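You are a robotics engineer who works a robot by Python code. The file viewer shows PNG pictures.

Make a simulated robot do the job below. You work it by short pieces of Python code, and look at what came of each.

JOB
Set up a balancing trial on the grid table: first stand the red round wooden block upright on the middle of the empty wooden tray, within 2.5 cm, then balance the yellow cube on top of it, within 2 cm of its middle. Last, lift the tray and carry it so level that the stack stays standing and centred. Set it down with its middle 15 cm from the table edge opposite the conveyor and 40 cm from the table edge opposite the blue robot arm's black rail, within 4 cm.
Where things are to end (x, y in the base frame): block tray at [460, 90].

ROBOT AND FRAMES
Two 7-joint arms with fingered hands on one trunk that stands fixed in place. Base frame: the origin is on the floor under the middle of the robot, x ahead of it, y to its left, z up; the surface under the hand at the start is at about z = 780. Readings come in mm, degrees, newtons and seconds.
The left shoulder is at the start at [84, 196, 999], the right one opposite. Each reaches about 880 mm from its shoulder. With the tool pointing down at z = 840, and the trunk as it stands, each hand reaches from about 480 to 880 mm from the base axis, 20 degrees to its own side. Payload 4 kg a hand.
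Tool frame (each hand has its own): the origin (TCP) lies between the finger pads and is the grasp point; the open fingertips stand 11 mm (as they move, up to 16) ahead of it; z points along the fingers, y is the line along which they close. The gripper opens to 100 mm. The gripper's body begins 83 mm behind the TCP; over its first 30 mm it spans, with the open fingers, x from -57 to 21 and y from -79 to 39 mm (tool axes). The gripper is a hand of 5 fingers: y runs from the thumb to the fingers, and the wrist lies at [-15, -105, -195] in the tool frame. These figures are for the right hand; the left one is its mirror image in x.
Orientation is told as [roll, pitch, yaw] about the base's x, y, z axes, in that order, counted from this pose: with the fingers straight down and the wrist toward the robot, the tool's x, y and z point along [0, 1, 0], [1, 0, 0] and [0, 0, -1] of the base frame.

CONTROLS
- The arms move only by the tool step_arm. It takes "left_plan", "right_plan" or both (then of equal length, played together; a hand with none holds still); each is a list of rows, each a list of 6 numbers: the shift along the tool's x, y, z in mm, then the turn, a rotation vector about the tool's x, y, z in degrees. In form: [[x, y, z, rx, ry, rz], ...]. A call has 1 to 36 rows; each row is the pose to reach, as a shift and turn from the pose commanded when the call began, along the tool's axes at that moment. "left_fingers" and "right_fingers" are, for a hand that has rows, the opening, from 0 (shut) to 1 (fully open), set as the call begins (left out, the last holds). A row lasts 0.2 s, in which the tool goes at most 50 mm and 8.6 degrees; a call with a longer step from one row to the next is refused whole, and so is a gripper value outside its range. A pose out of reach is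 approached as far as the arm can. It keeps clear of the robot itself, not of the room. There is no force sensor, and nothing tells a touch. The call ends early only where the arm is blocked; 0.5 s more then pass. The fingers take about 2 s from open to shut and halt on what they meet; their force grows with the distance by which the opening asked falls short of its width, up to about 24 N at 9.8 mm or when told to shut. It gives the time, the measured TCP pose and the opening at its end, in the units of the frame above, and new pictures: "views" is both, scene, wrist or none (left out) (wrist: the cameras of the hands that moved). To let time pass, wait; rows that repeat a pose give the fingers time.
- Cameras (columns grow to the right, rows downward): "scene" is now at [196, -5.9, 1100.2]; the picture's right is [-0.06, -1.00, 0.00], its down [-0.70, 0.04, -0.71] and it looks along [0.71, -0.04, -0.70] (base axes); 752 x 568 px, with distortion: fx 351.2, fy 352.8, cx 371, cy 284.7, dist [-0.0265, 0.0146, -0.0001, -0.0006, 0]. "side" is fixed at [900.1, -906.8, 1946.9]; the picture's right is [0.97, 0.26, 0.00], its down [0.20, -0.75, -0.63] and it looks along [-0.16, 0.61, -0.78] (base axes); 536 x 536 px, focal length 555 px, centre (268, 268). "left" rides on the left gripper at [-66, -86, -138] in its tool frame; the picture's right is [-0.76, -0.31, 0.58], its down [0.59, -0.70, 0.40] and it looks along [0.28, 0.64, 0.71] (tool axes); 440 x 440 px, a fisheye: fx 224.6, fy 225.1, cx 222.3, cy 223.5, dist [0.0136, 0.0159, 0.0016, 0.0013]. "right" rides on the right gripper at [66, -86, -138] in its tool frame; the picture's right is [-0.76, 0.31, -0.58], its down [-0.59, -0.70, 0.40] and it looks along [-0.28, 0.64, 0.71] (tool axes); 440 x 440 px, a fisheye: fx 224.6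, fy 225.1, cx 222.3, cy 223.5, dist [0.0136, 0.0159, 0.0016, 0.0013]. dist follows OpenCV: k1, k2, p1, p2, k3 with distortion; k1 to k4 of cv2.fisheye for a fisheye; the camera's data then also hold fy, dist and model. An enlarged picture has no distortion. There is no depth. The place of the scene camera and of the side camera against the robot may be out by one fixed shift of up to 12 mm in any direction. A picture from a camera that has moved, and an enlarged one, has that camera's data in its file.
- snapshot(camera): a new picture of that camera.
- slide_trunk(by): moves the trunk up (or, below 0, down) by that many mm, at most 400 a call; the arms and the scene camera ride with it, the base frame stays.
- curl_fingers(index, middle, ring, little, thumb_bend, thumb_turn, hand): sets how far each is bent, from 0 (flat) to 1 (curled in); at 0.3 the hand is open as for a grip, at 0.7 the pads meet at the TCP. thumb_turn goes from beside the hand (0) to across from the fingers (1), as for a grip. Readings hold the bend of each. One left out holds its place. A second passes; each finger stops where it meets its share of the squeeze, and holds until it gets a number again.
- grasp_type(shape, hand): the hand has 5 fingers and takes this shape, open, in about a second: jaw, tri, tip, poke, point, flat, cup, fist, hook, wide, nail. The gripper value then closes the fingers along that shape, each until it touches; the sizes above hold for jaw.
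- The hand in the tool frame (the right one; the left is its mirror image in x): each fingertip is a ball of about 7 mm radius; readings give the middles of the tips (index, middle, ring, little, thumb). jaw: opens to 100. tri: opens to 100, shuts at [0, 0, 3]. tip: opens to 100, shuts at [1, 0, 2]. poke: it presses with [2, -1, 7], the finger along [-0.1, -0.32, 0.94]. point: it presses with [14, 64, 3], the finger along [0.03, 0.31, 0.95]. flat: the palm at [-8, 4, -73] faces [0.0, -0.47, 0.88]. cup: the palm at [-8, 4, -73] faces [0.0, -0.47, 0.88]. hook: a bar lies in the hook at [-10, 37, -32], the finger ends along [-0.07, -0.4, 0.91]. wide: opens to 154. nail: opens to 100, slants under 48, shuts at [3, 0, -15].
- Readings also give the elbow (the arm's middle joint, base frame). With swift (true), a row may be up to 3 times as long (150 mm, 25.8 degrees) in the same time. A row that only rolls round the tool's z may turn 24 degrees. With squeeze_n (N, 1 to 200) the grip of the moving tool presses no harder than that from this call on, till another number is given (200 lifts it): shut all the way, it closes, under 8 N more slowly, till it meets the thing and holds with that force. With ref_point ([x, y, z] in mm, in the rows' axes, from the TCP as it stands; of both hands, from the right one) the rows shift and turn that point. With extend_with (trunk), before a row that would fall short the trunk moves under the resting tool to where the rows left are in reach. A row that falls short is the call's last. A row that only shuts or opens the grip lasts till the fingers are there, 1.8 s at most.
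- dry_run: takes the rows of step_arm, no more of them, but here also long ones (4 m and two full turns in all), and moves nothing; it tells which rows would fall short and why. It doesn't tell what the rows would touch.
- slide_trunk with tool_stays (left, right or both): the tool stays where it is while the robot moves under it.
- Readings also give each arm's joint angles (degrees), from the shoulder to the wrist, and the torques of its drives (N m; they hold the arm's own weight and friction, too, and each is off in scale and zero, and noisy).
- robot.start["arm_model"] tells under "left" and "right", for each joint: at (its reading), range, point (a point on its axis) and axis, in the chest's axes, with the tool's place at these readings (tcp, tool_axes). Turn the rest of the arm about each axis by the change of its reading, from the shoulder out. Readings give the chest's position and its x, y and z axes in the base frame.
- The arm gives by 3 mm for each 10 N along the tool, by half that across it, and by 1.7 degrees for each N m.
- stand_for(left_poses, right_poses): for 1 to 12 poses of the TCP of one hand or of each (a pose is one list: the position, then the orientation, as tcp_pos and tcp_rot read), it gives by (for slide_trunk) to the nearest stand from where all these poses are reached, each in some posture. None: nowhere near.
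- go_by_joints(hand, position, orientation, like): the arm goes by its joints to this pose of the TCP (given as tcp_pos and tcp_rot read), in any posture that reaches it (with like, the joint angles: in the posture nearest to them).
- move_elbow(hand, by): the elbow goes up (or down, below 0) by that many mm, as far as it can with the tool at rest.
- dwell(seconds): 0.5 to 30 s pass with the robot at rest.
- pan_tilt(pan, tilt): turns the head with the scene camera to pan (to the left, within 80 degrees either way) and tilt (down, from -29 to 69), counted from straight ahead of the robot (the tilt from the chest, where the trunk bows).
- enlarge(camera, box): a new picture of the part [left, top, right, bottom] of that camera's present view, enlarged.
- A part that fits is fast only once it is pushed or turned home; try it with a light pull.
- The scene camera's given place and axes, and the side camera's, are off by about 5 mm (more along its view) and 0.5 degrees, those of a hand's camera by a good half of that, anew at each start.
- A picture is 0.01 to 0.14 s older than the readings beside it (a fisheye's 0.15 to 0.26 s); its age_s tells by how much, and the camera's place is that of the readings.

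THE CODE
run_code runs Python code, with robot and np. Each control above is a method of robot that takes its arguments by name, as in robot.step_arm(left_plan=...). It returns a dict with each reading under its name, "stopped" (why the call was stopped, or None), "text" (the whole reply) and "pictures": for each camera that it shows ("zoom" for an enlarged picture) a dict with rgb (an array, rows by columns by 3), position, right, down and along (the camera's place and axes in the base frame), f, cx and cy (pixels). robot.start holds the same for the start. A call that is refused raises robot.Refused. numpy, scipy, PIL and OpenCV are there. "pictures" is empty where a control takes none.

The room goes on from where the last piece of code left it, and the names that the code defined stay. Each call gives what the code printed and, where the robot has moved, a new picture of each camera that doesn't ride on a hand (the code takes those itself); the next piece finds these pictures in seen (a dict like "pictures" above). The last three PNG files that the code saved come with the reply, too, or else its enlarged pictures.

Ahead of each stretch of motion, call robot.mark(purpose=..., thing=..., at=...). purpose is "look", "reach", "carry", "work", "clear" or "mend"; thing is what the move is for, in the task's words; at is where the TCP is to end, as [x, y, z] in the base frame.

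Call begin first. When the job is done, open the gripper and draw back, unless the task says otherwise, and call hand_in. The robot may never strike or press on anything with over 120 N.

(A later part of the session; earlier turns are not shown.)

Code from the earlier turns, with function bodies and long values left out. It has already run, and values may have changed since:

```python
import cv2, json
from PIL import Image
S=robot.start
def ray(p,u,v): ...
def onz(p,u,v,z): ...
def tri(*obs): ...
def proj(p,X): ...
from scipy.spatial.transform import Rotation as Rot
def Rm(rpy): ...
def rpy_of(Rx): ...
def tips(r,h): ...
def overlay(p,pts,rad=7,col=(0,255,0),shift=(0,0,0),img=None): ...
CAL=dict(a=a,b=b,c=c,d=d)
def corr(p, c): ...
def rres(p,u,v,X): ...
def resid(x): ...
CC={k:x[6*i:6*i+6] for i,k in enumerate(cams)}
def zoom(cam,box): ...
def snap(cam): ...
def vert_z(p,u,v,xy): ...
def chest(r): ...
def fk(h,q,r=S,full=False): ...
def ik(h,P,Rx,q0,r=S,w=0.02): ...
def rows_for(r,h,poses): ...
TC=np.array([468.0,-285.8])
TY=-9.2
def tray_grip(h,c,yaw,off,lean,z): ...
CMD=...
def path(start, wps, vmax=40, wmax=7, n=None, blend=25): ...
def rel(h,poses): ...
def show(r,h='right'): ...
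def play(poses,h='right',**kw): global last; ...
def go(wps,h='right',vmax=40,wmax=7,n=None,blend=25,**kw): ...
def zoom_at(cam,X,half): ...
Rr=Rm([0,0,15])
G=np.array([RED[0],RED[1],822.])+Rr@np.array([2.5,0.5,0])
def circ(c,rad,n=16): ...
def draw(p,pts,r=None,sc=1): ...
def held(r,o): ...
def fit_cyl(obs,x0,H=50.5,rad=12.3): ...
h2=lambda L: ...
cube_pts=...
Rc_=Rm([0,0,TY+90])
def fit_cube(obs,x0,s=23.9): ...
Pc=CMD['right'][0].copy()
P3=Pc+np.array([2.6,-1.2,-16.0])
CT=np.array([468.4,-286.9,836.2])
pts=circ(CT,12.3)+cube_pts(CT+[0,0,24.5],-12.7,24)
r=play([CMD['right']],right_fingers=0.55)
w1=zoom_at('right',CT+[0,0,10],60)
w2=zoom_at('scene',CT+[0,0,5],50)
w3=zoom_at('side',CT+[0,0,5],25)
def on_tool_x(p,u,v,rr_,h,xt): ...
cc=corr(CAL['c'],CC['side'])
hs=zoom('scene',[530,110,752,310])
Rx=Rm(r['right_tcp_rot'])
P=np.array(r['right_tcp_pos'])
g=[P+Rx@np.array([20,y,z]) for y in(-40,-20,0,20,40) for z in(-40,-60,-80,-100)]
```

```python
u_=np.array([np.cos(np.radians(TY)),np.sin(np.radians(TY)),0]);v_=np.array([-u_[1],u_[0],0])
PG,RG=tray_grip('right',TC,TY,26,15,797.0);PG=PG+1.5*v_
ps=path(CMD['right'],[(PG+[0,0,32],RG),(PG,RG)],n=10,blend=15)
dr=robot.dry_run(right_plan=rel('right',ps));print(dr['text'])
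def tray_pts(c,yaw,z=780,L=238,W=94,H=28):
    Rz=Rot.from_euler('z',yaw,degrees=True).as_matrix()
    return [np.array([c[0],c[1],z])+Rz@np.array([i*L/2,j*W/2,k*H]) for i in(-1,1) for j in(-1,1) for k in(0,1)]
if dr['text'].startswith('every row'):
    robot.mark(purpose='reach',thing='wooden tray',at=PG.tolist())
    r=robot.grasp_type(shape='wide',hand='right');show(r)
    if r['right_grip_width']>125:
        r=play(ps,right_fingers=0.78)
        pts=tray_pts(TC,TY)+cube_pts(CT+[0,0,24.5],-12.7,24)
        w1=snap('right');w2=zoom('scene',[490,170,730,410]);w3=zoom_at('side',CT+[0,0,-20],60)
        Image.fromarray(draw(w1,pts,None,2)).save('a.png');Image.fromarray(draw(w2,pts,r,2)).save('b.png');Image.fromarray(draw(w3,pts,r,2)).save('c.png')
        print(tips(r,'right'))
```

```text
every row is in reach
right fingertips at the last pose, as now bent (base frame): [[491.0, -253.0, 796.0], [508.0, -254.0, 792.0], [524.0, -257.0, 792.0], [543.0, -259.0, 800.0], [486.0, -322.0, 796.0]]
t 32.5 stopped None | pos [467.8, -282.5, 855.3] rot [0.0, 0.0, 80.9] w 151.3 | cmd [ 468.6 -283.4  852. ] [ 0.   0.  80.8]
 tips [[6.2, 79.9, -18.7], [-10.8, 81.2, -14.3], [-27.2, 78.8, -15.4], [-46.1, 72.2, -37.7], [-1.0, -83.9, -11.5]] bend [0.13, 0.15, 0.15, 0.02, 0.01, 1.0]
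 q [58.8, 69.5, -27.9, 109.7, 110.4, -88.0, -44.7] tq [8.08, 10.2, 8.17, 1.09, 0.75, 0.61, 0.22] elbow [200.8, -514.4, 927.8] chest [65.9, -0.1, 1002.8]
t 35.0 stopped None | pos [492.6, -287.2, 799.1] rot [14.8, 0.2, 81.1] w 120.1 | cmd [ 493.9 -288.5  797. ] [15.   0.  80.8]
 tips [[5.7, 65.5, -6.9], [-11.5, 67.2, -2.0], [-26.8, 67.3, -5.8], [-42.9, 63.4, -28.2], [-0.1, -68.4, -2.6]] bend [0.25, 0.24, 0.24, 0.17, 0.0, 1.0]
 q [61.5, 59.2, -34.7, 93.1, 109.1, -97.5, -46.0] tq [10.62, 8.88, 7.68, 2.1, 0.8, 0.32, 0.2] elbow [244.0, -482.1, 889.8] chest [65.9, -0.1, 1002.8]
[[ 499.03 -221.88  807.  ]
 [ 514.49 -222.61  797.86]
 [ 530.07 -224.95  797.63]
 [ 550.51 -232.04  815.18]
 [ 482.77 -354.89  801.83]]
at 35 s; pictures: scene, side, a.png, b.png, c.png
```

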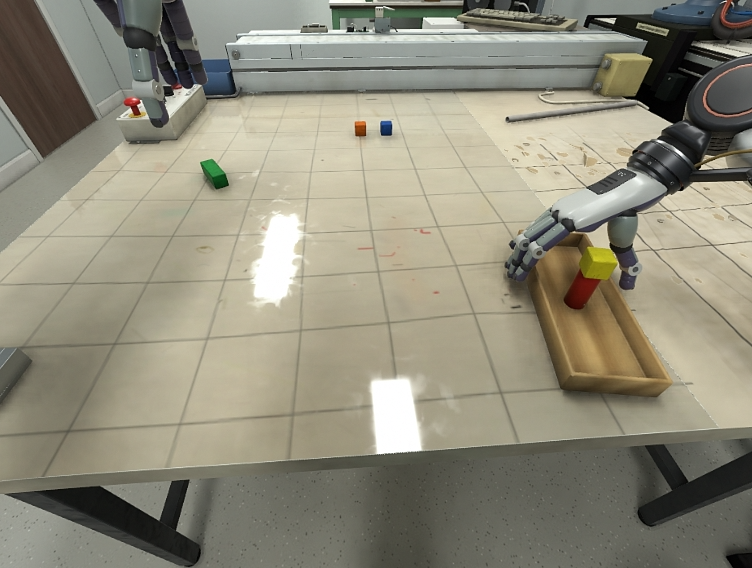

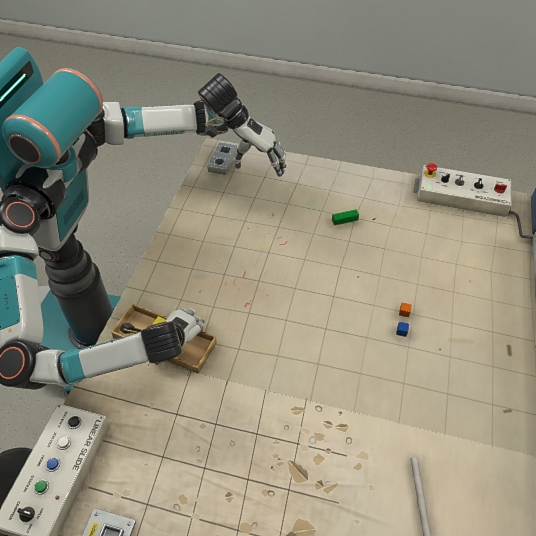

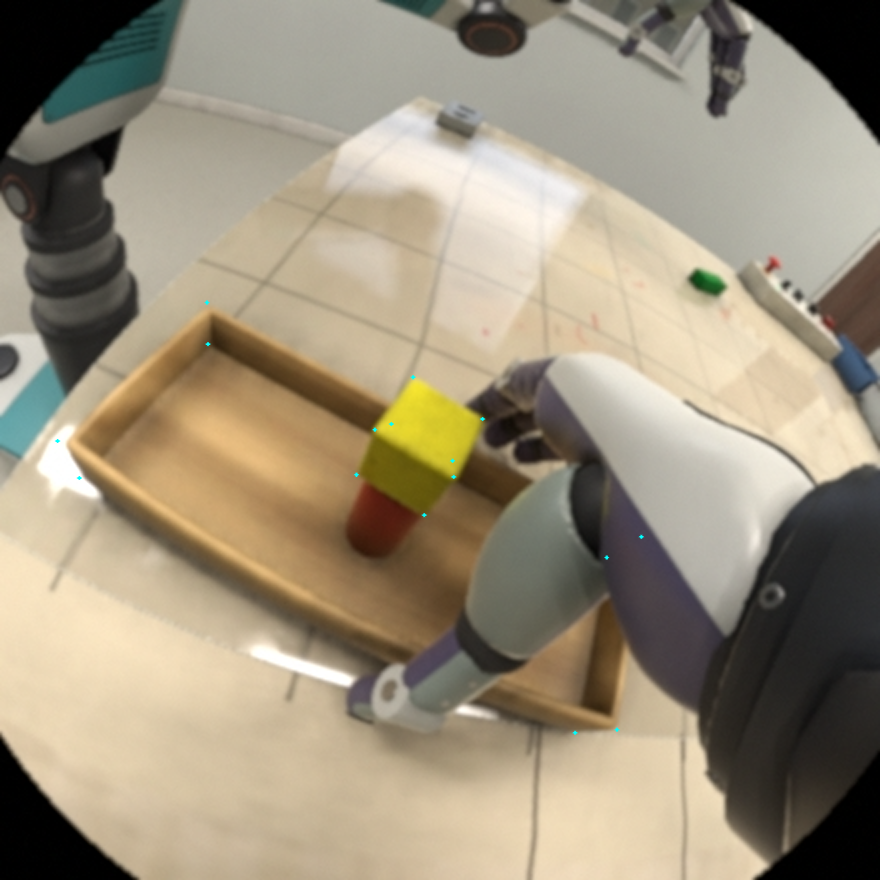

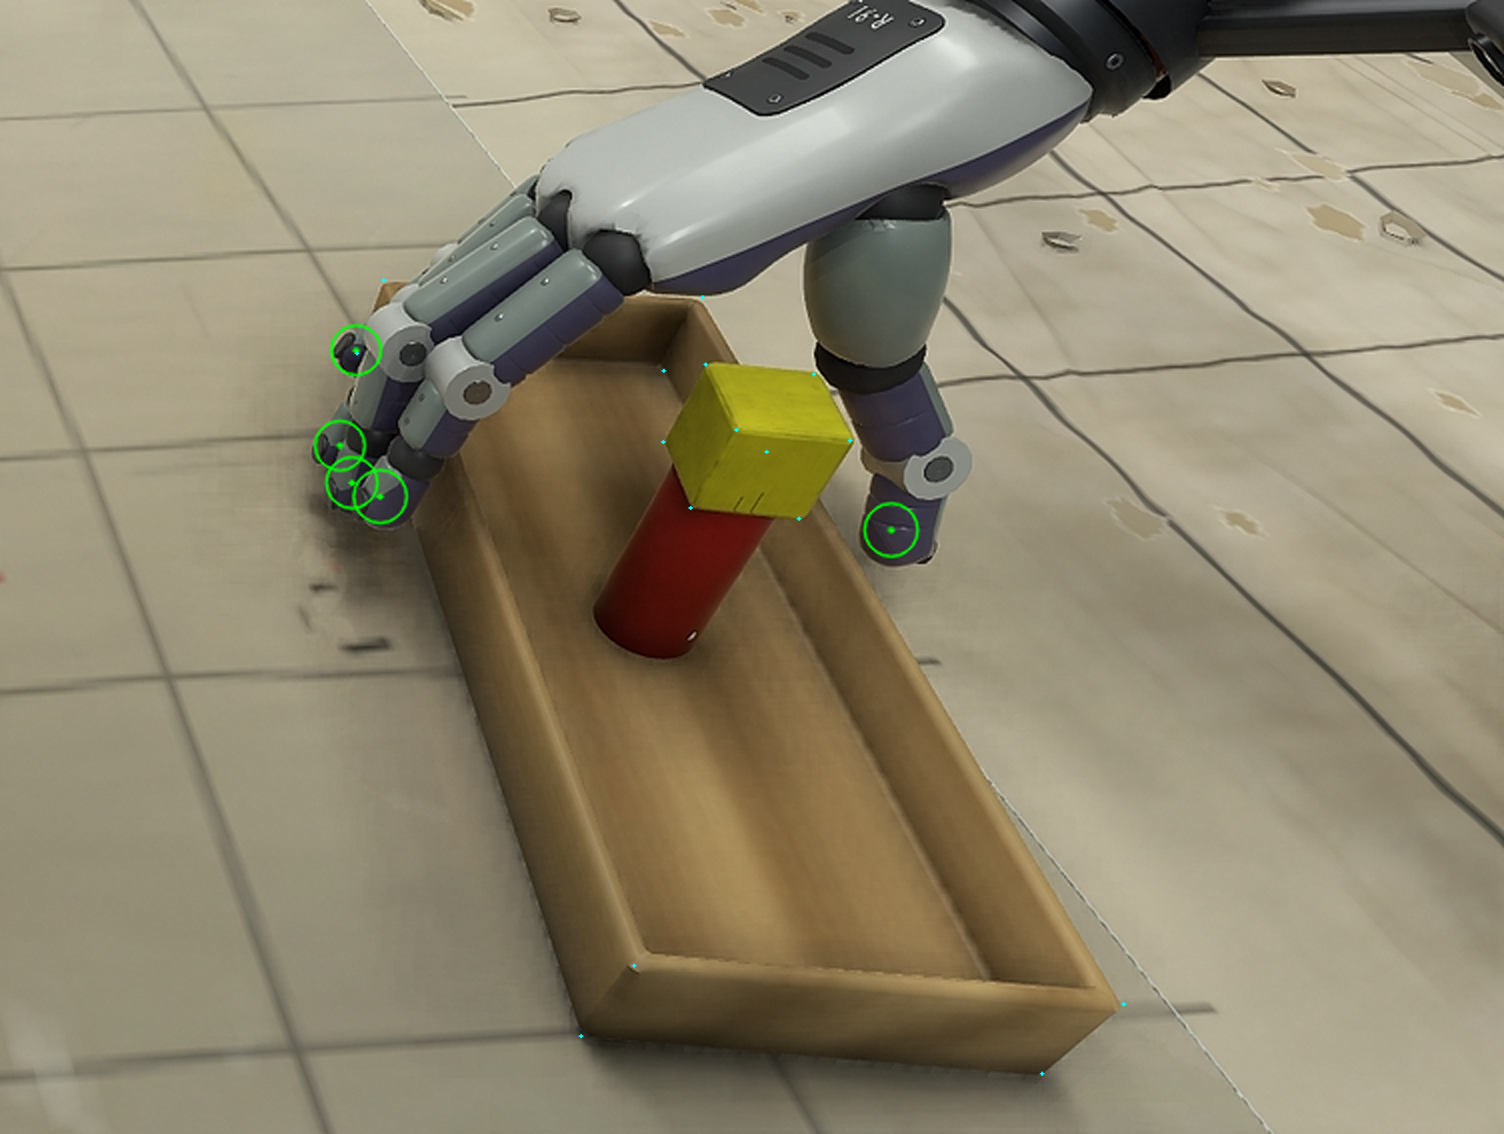

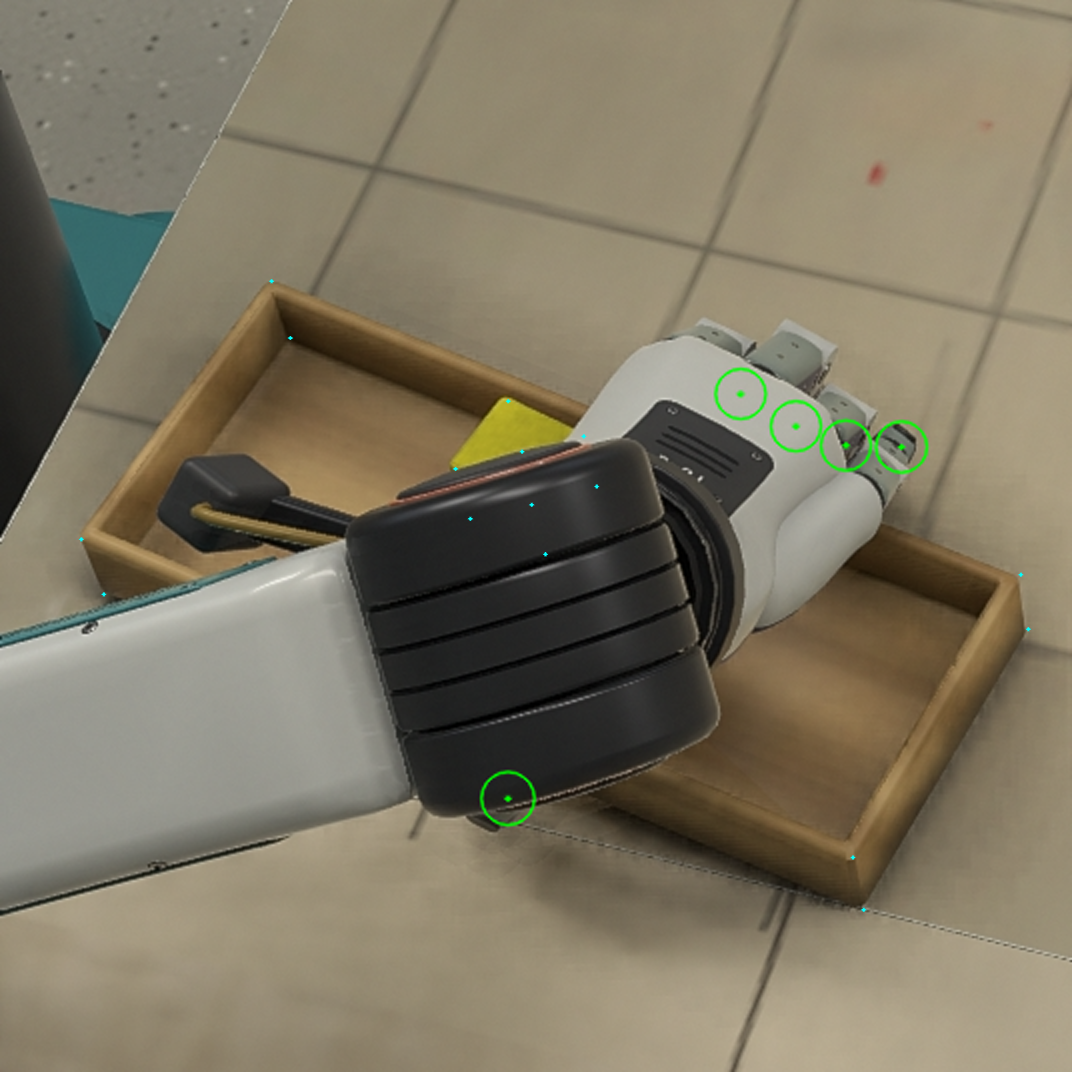

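```python
r=play([CMD['right']],right_fingers=0.0,squeeze_n=18)
w1=snap('right');w2=zoom('scene',[490,170,730,410])
Image.fromarray(draw(w1,pts,None,2)).save('a.png');Image.fromarray(draw(w2,pts,r,2)).save('b.png')
tp=tips(r,'right');print(tp, (tp-np.array([*TC,780]))@np.stack([u_,v_,[0,0,1]],1))
```

```text
t 36.9 stopped None | pos [492.9, -287.1, 799.2] rot [14.8, 0.2, 81.2] w 94.1 | cmd [ 493.9 -288.5  797. ] [15.   0.  80.8]
 tips [[6.6, 51.1, 0.8], [-11.1, 49.2, 2.5], [-27.1, 54.4, 1.3], [-43.0, 48.8, -18.0], [1.7, -56.0, 3.0]] bend [0.35, 0.36, 0.31, 0.35, 0.32, 0.98]
 q [61.6, 59.1, -34.7, 93.0, 109.1, -97.6, -46.0] tq [10.45, 9.42, 7.74, 1.95, 0.83, 0.35, 0.29] elbow [244.0, -482.1, 889.8] chest [65.9, -0.1, 1002.8]
[[ 494.21 -235.59  799.93]
 [ 510.4  -240.04  793.78]
 [ 526.78 -237.33  790.83]
 [ 546.   -245.92  805.45]
 [ 481.95 -342.08  796.93]] [[ 17.85  53.75  19.93]
 [ 34.54  51.95  13.78]
 [ 50.28  57.25  10.83]
 [ 70.62  51.84  25.45]
 [ 22.77 -53.33  16.93]]
at 37 s; pictures: scene, side, a.png, b.png
```

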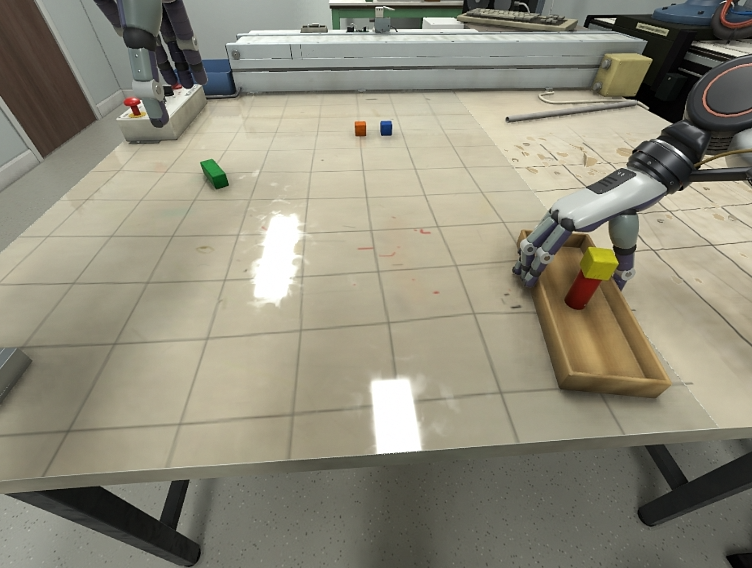

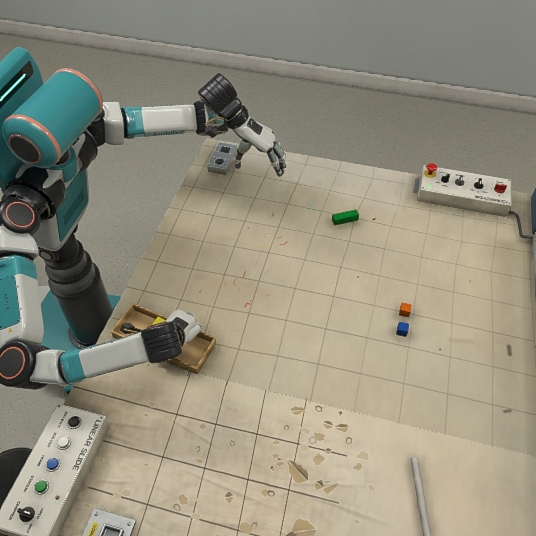

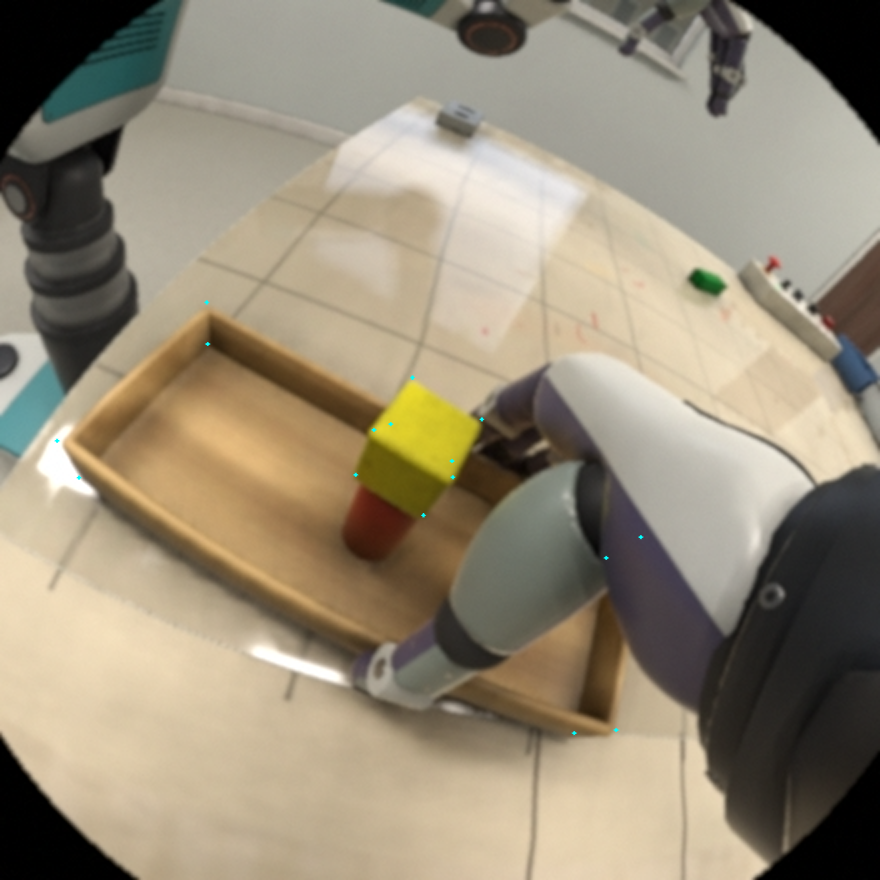

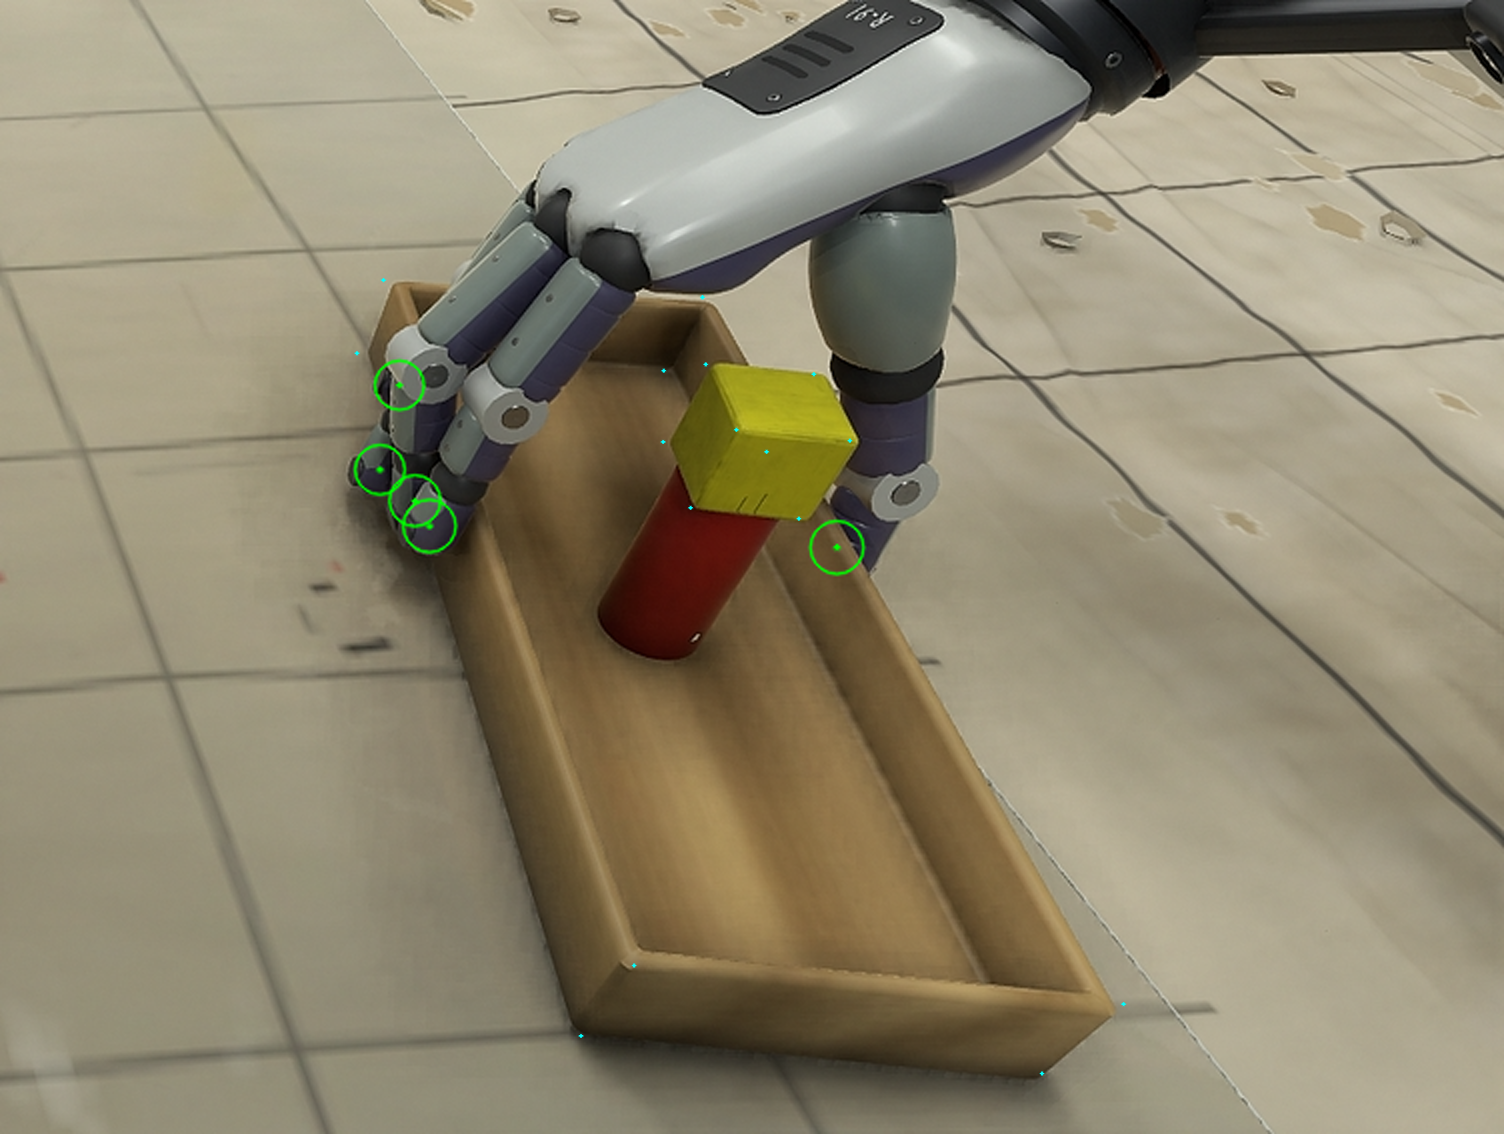

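```python
w1=zoom_at('right',tp[1],40);w2=zoom_at('scene',tp[1]+[0,0,10],35)
Image.fromarray(draw(w1,[tp[0]],r,2)).save('a.png');Image.fromarray(draw(w2,[tp[0]],r,1)).save('b.png')
```

```text
at 37 s; pictures: a.png, b.png
```

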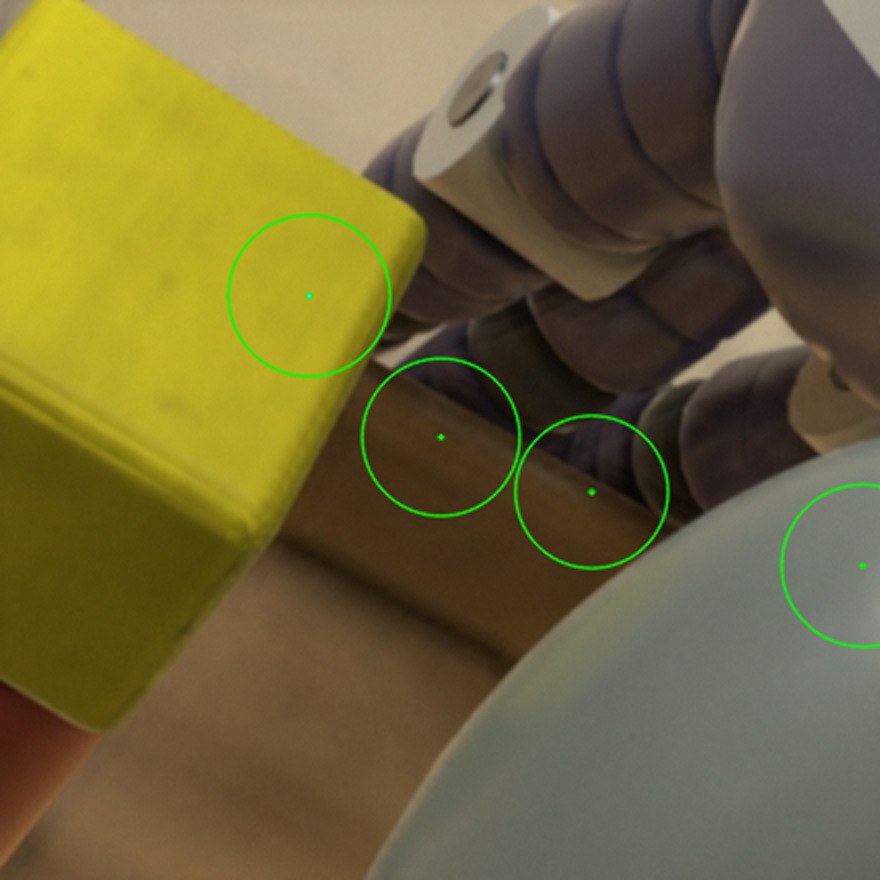

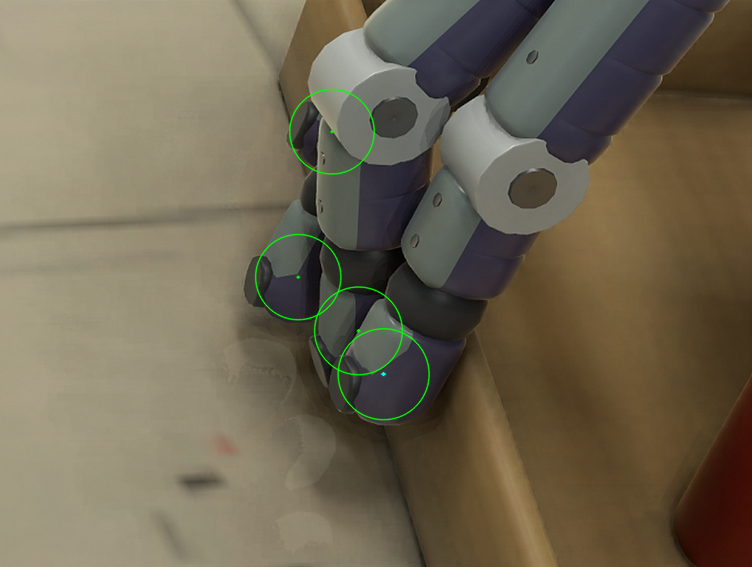

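```python
def sim_elbow(q0,poses,rr_):
    q=np.array(q0,float);out=[]
    for P,Rx in poses:
        q,er=ik('right',P,Rx,q,rr_,w=0.01);out.append(np.concatenate([q,fk('right',q,rr_,full=True)[2][3],[er]]))
    return np.array(out)
np.set_printoptions(precision=1,suppress=True,linewidth=160)
# check of the estimate on a past move
ps0=path((np.array(S['right_tcp_pos']),Rm(S['right_tcp_rot'])),[(G+[0,0,90],Rr),(G+[0,0,45],Rr)],blend=45)
print('past move, estimate',sim_elbow(S['right_joint angles'],ps0,S)[-1],' real [87.2, 22.5, -56.6, 89.6, 49.2, -88.3, 38.7] [404.9, -303.3, 930.0]')
TC1=TC+np.array([-0.8,-1.3]);DEST=np.array([460.,90.]);dxy=np.array([*(DEST-TC1),0])
ps=path(CMD['right'],[(PG+[0,0,35],RG),(PG+dxy+[0,0,35],RG),(PG+dxy,RG)],n=30,blend=15)
print(sim_elbow(r['right_joint angles'],ps,r)[::3])
print(sim_elbow(r['right_joint angles'],ps,r)[-1])
print(robot.dry_run(right_plan=rel('right',ps))['text'])
```

```text
past move, estimate [  82.7   19.4  -49.3   89.3   44.   -92.1   34.5  403.3 -289.   905.6    0. ]  real [87.2, 22.5, -56.6, 89.6, 49.2, -88.3, 38.7] [404.9, -303.3, 930.0]
[[  61.6   59.   -34.7   92.4  109.2  -97.7  -46.2  246.5 -481.4  892.4    0. ]
 [  63.9   58.8  -34.4   92.5  110.1  -99.5  -44.4  251.  -481.   898.8    0. ]
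 [  65.8   56.9  -34.9   95.2  109.9  -99.   -39.5  262.  -474.2  898.4    0. ]
 [  67.    52.4  -37.    99.8  107.5  -95.8  -32.3  281.4 -457.1  889.     0. ]
 [  69.    46.1  -40.1  103.2  103.8  -92.8  -24.5  308.1 -430.1  879.5    0. ]
 [  71.4   38.6  -44.   104.5   99.1  -90.2  -17.1  337.6 -393.6  872.6    0. ]
 [  73.8   30.5  -48.   103.6   94.3  -88.   -11.2  364.3 -351.1  869.7    0. ]
 [  75.9   23.   -51.4  100.8   90.3  -86.1   -7.   384.4 -308.6  870.7    0. ]
 [  76.8   17.8  -53.9   98.    87.3  -84.4   -5.1  394.3 -277.6  870.8    0. ]
 [  74.6   17.9  -55.2   97.7   85.5  -82.6   -6.6  388.8 -277.8  858.4    0. ]]
[  74.1   18.   -55.4   97.7   85.2  -82.2   -7.   387.3 -278.4  855.5    0. ]
every row is in reach
right fingertips at the last pose, as now bent (base frame): [[488.0, 141.0, 799.0], [503.0, 136.0, 793.0], [520.0, 140.0, 791.0], [539.0, 131.0, 805.0], [475.0, 35.0, 796.0]]
at 37 s; pictures: scene, side
```

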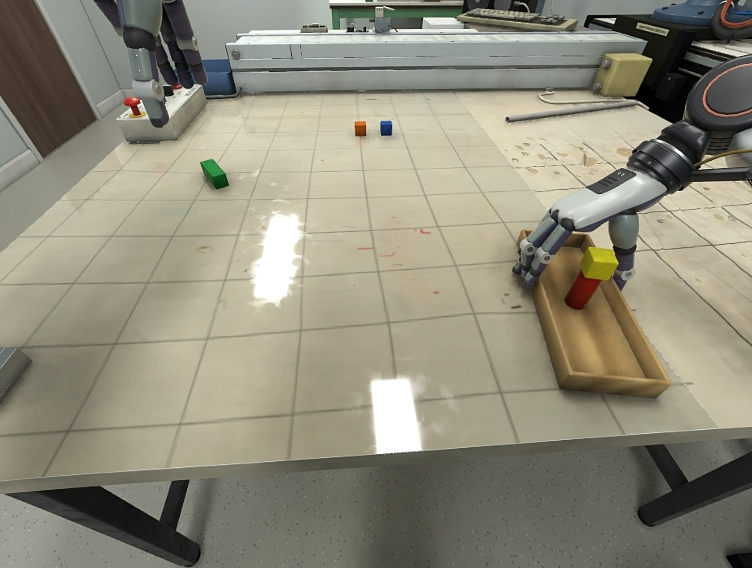

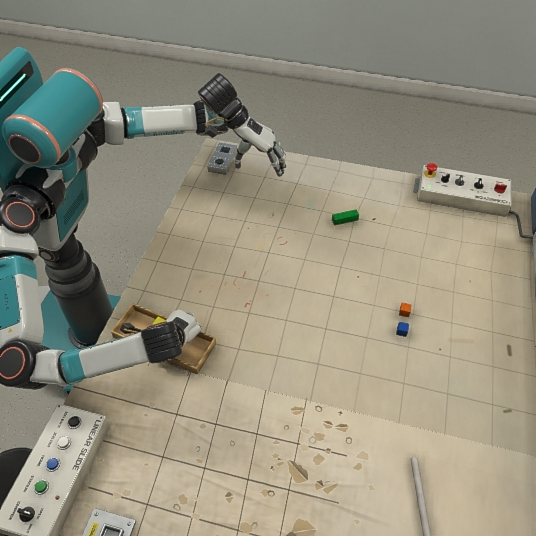

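```python
robot.mark(purpose='carry',thing='wooden tray with the stack',at=(PG+dxy).tolist())
h0=zoom('right',[20,130,340,400]);s0=zoom('scene',[490,170,730,410])
r=go([(PG+[0,0,22],RG)],n=8,blend=0)
dz=r['right_tcp_pos'][2]-799.2
pts=tray_pts(TC1,TY-1.3,780+dz)+cube_pts(CT+[-0.8,-1.3,24.5+dz],-14,24)
h1=zoom('right',[20,130,340,400]);w2=zoom('scene',[490,170,730,410]);w3=zoom_at('side',CT+[0,0,-10],60)
Image.fromarray(np.hstack([h0['rgb'],h1['rgb']])).resize((1760,880)).save('a.png');Image.fromarray(draw(w2,pts,None,2)).save('b.png');Image.fromarray(draw(w3,pts,None,2)).save('c.png')
```

```text
t 38.7 stopped None | pos [492.6, -287.1, 821.1] rot [14.7, 0.2, 81.0] w 92.3 | cmd [ 493.9 -288.5  819. ] [15.   0.  80.8]
 tips [[5.8, 51.9, 0.9], [-11.0, 49.2, 3.4], [-26.3, 53.9, 0.9], [-43.0, 49.7, -19.4], [-0.2, -54.9, 3.5]] bend [0.34, 0.36, 0.32, 0.35, 0.32, 0.98]
 q [64.0, 58.8, -34.2, 92.8, 110.0, -99.7, -44.2] tq [10.92, 8.71, 8.49, 1.84, 1.1, 0.37, 0.29] elbow [249.2, -482.1, 900.3] chest [66.1, -0.1, 1002.8]
at 39 s; pictures: scene, side, a.png, b.png, c.png
```

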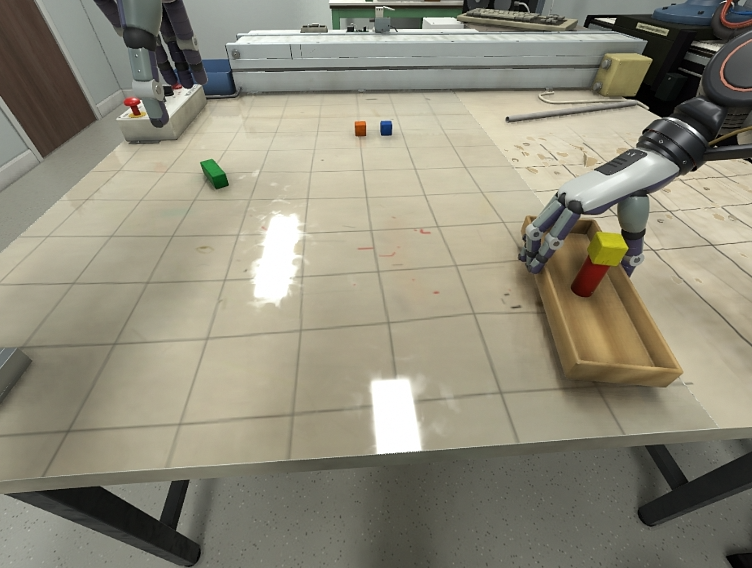

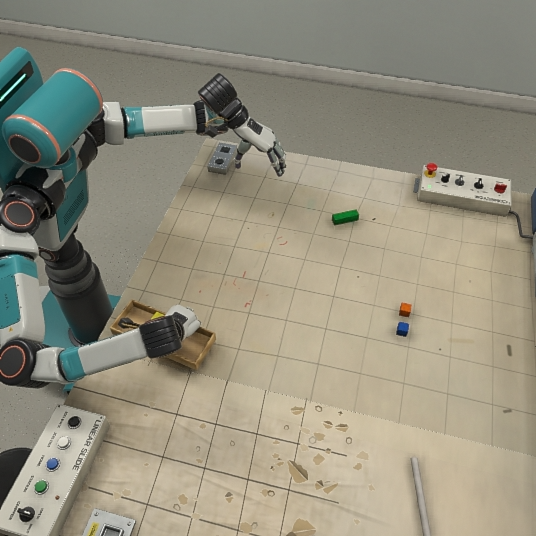

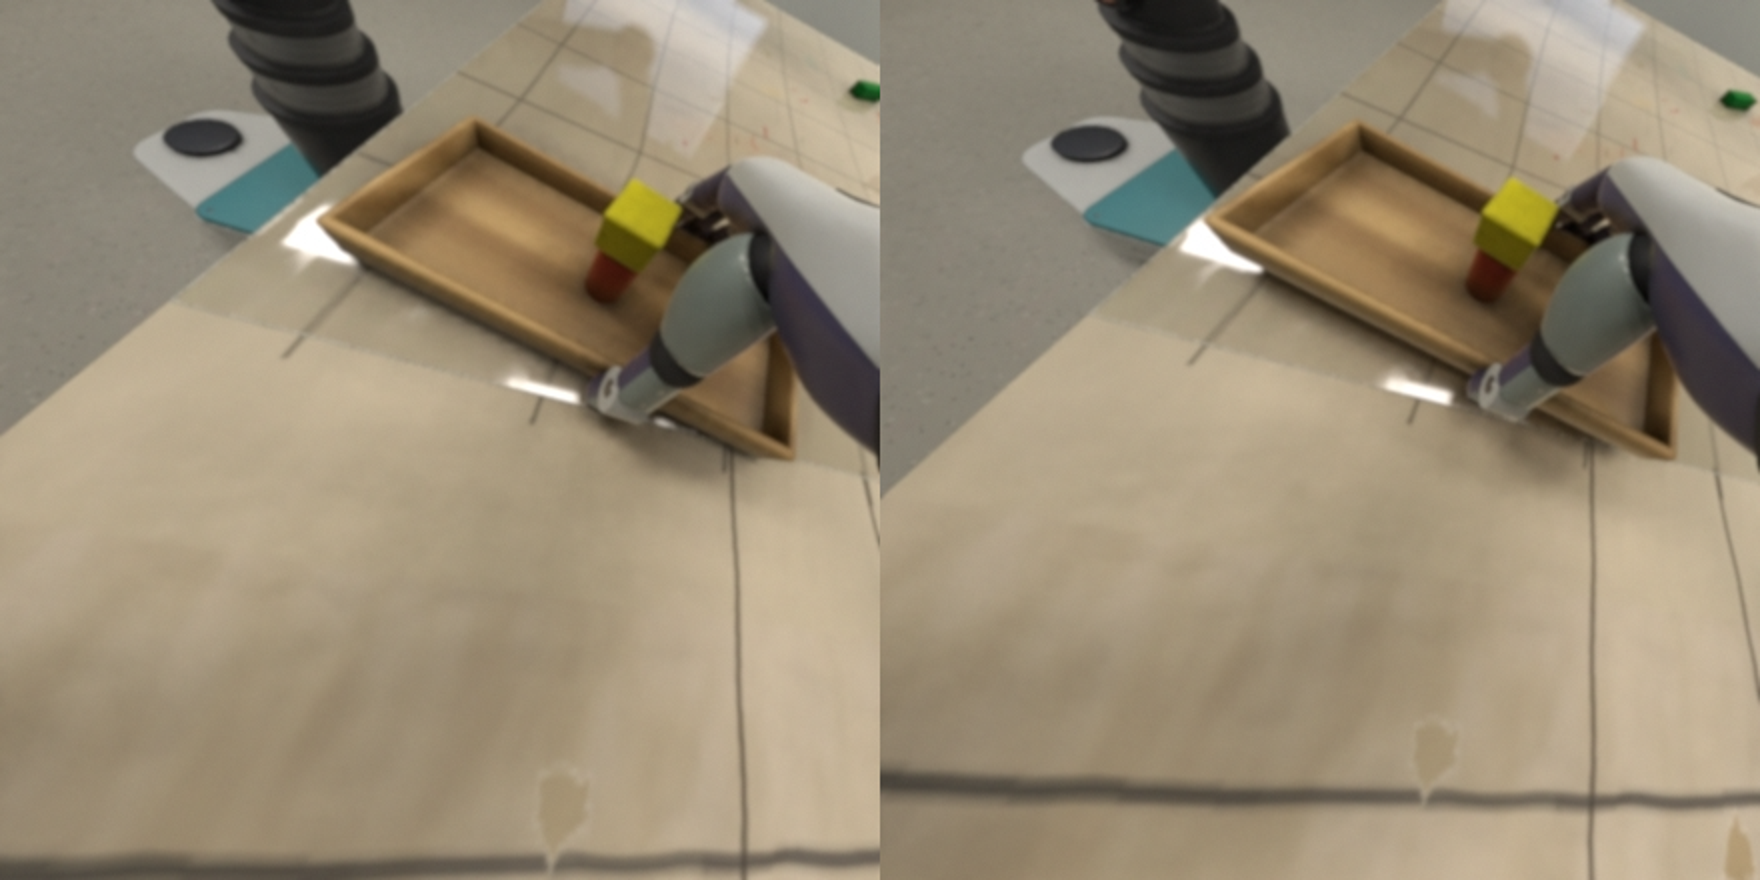

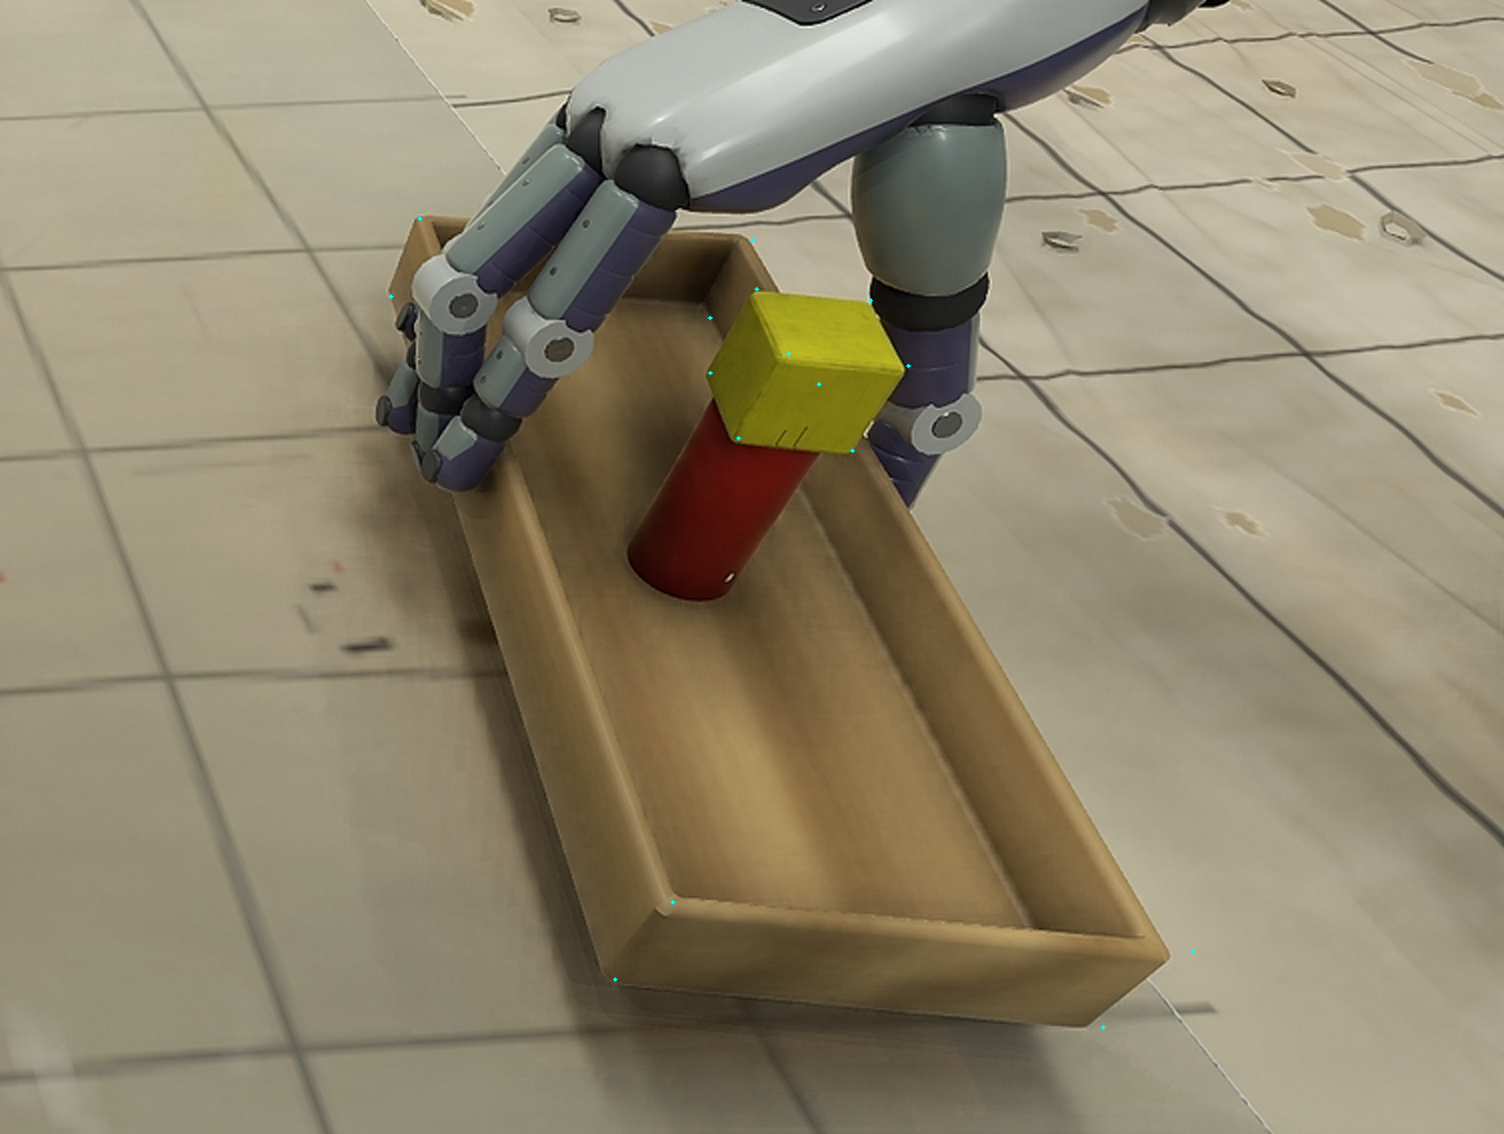

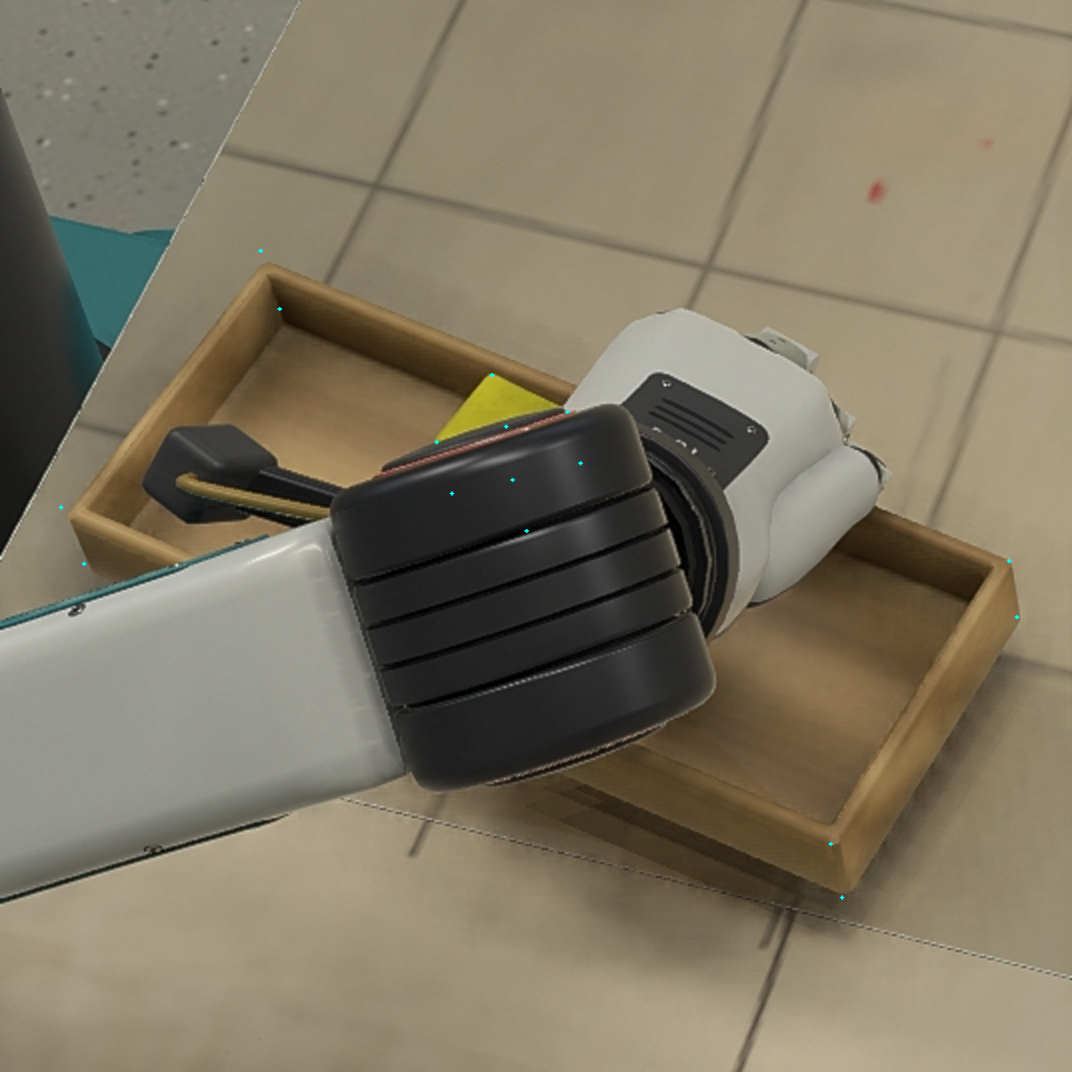

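```python
cs={'FL':tri((w2,421/2,218/2),(w3,1007/2,560/2)),'FR':tri((w2,746/2,237/2),(w3,838/2,840/2)),'NL':tri((w2,662/2,910/2),(w3,267/2,265/2)),'NR':tri((w2,1169/2,957/2),(w3,72/2,514/2))}
for k,v in cs.items(): print(k,v)
Cn={k:v[0] for k,v in cs.items()}
print('centre',np.mean(list(Cn.values()),0),'pitch',np.degrees((Cn['FL'][2]+Cn['FR'][2]-Cn['NL'][2]-Cn['NR'][2])/2/236),'roll',np.degrees((Cn['FL'][2]+Cn['NL'][2]-Cn['FR'][2]-Cn['NR'][2])/2/93))
w2b=zoom('scene',[490,170,730,410])
g1=cv2.cvtColor(w2['rgb'],cv2.COLOR_RGB2GRAY).astype(np.float32);g2=cv2.cvtColor(w2b['rgb'],cv2.COLOR_RGB2GRAY).astype(np.float32)
print(cv2.phaseCorrelate(g1[430:540,280:610],g2[430:540,280:610]))
```

```text
FL (array([ 592.4, -262.8,  830.1]), [0.1, 0.1])
FR (array([ 577.1, -353.9,  829.9]), [0.3, 0.3])
NL (array([ 360.2, -220.2,  824.6]), [0.0, 0.0])
NR (array([ 343.2, -310.8,  825.5]), [0.3, 0.3])
centre [ 468.3 -286.9  827.5] pitch 1.2089195208131938 roll -0.1900225276450583
((-0.007306506777041477, -0.009013249539847834), 1.009538563798975)
at 39 s; pictures: 137_zoom.png
```

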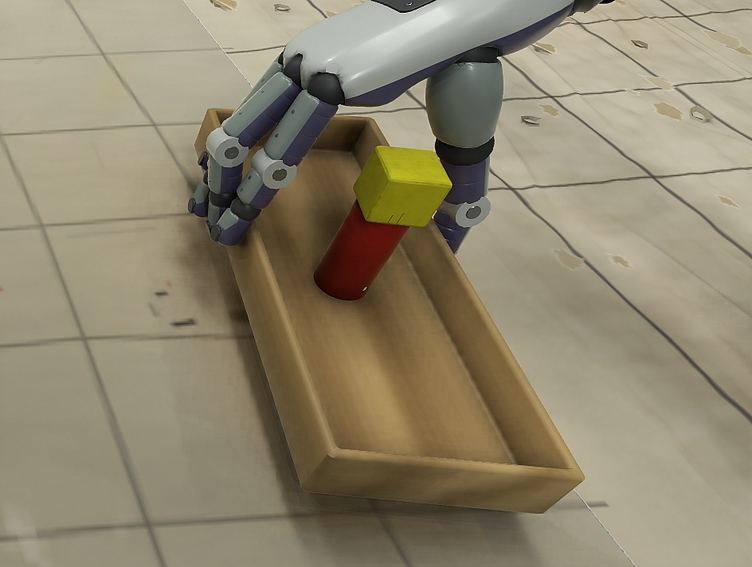

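```python
RG2=Rot.from_rotvec(v_*np.radians(1.2)).as_matrix()@RG
dxy=np.array([460-468.3,90+286.9,0])
ps=path(CMD['right'],[(PG+[0,0,40],RG2),(PG+dxy+[0,0,40],RG2),(PG+dxy+[0,0,18],RG2)],n=28,blend=18)
dr=robot.dry_run(right_plan=rel('right',ps));print(dr['text'])
if dr['text'].startswith('every row'):
    r=play(ps)
    pts=tray_pts(DEST,TY-1.0,780+16)
    w2=zoom_at('scene',[460,90,830],120);w3=zoom_at('side',[460,90,830],60)
    Image.fromarray(draw(w2,pts,None,2)).save('b.png');Image.fromarray(draw(w3,pts,None,2)).save('c.png')
```

```text
every row is in reach
right fingertips at the last pose, as now bent (base frame): [[487.0, 142.0, 817.0], [501.0, 136.0, 810.0], [518.0, 139.0, 808.0], [538.0, 131.0, 823.0], [475.0, 35.0, 814.0]]
t 44.5 stopped None | pos [483.9, 90.2, 816.1] rot [16.3, -0.1, 80.9] w 91.9 | cmd [485.6  88.4 815. ] [16.2 -0.  80.8]
 tips [[5.8, 51.5, 1.2], [-11.0, 49.2, 3.4], [-26.5, 51.1, 0.5], [-43.0, 49.8, -17.9], [-0.2, -54.9, 3.5]] bend [0.34, 0.37, 0.35, 0.35, 0.32, 0.98]
 q [76.0, 17.6, -54.9, 97.1, 87.6, -83.3, -5.7] tq [13.65, -1.31, 8.51, 2.33, 0.65, 0.82, 0.28] elbow [391.9, -278.7, 867.9] chest [66.0, 0.0, 1003.1]
at 45 s; pictures: scene, side, b.png, c.png
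```

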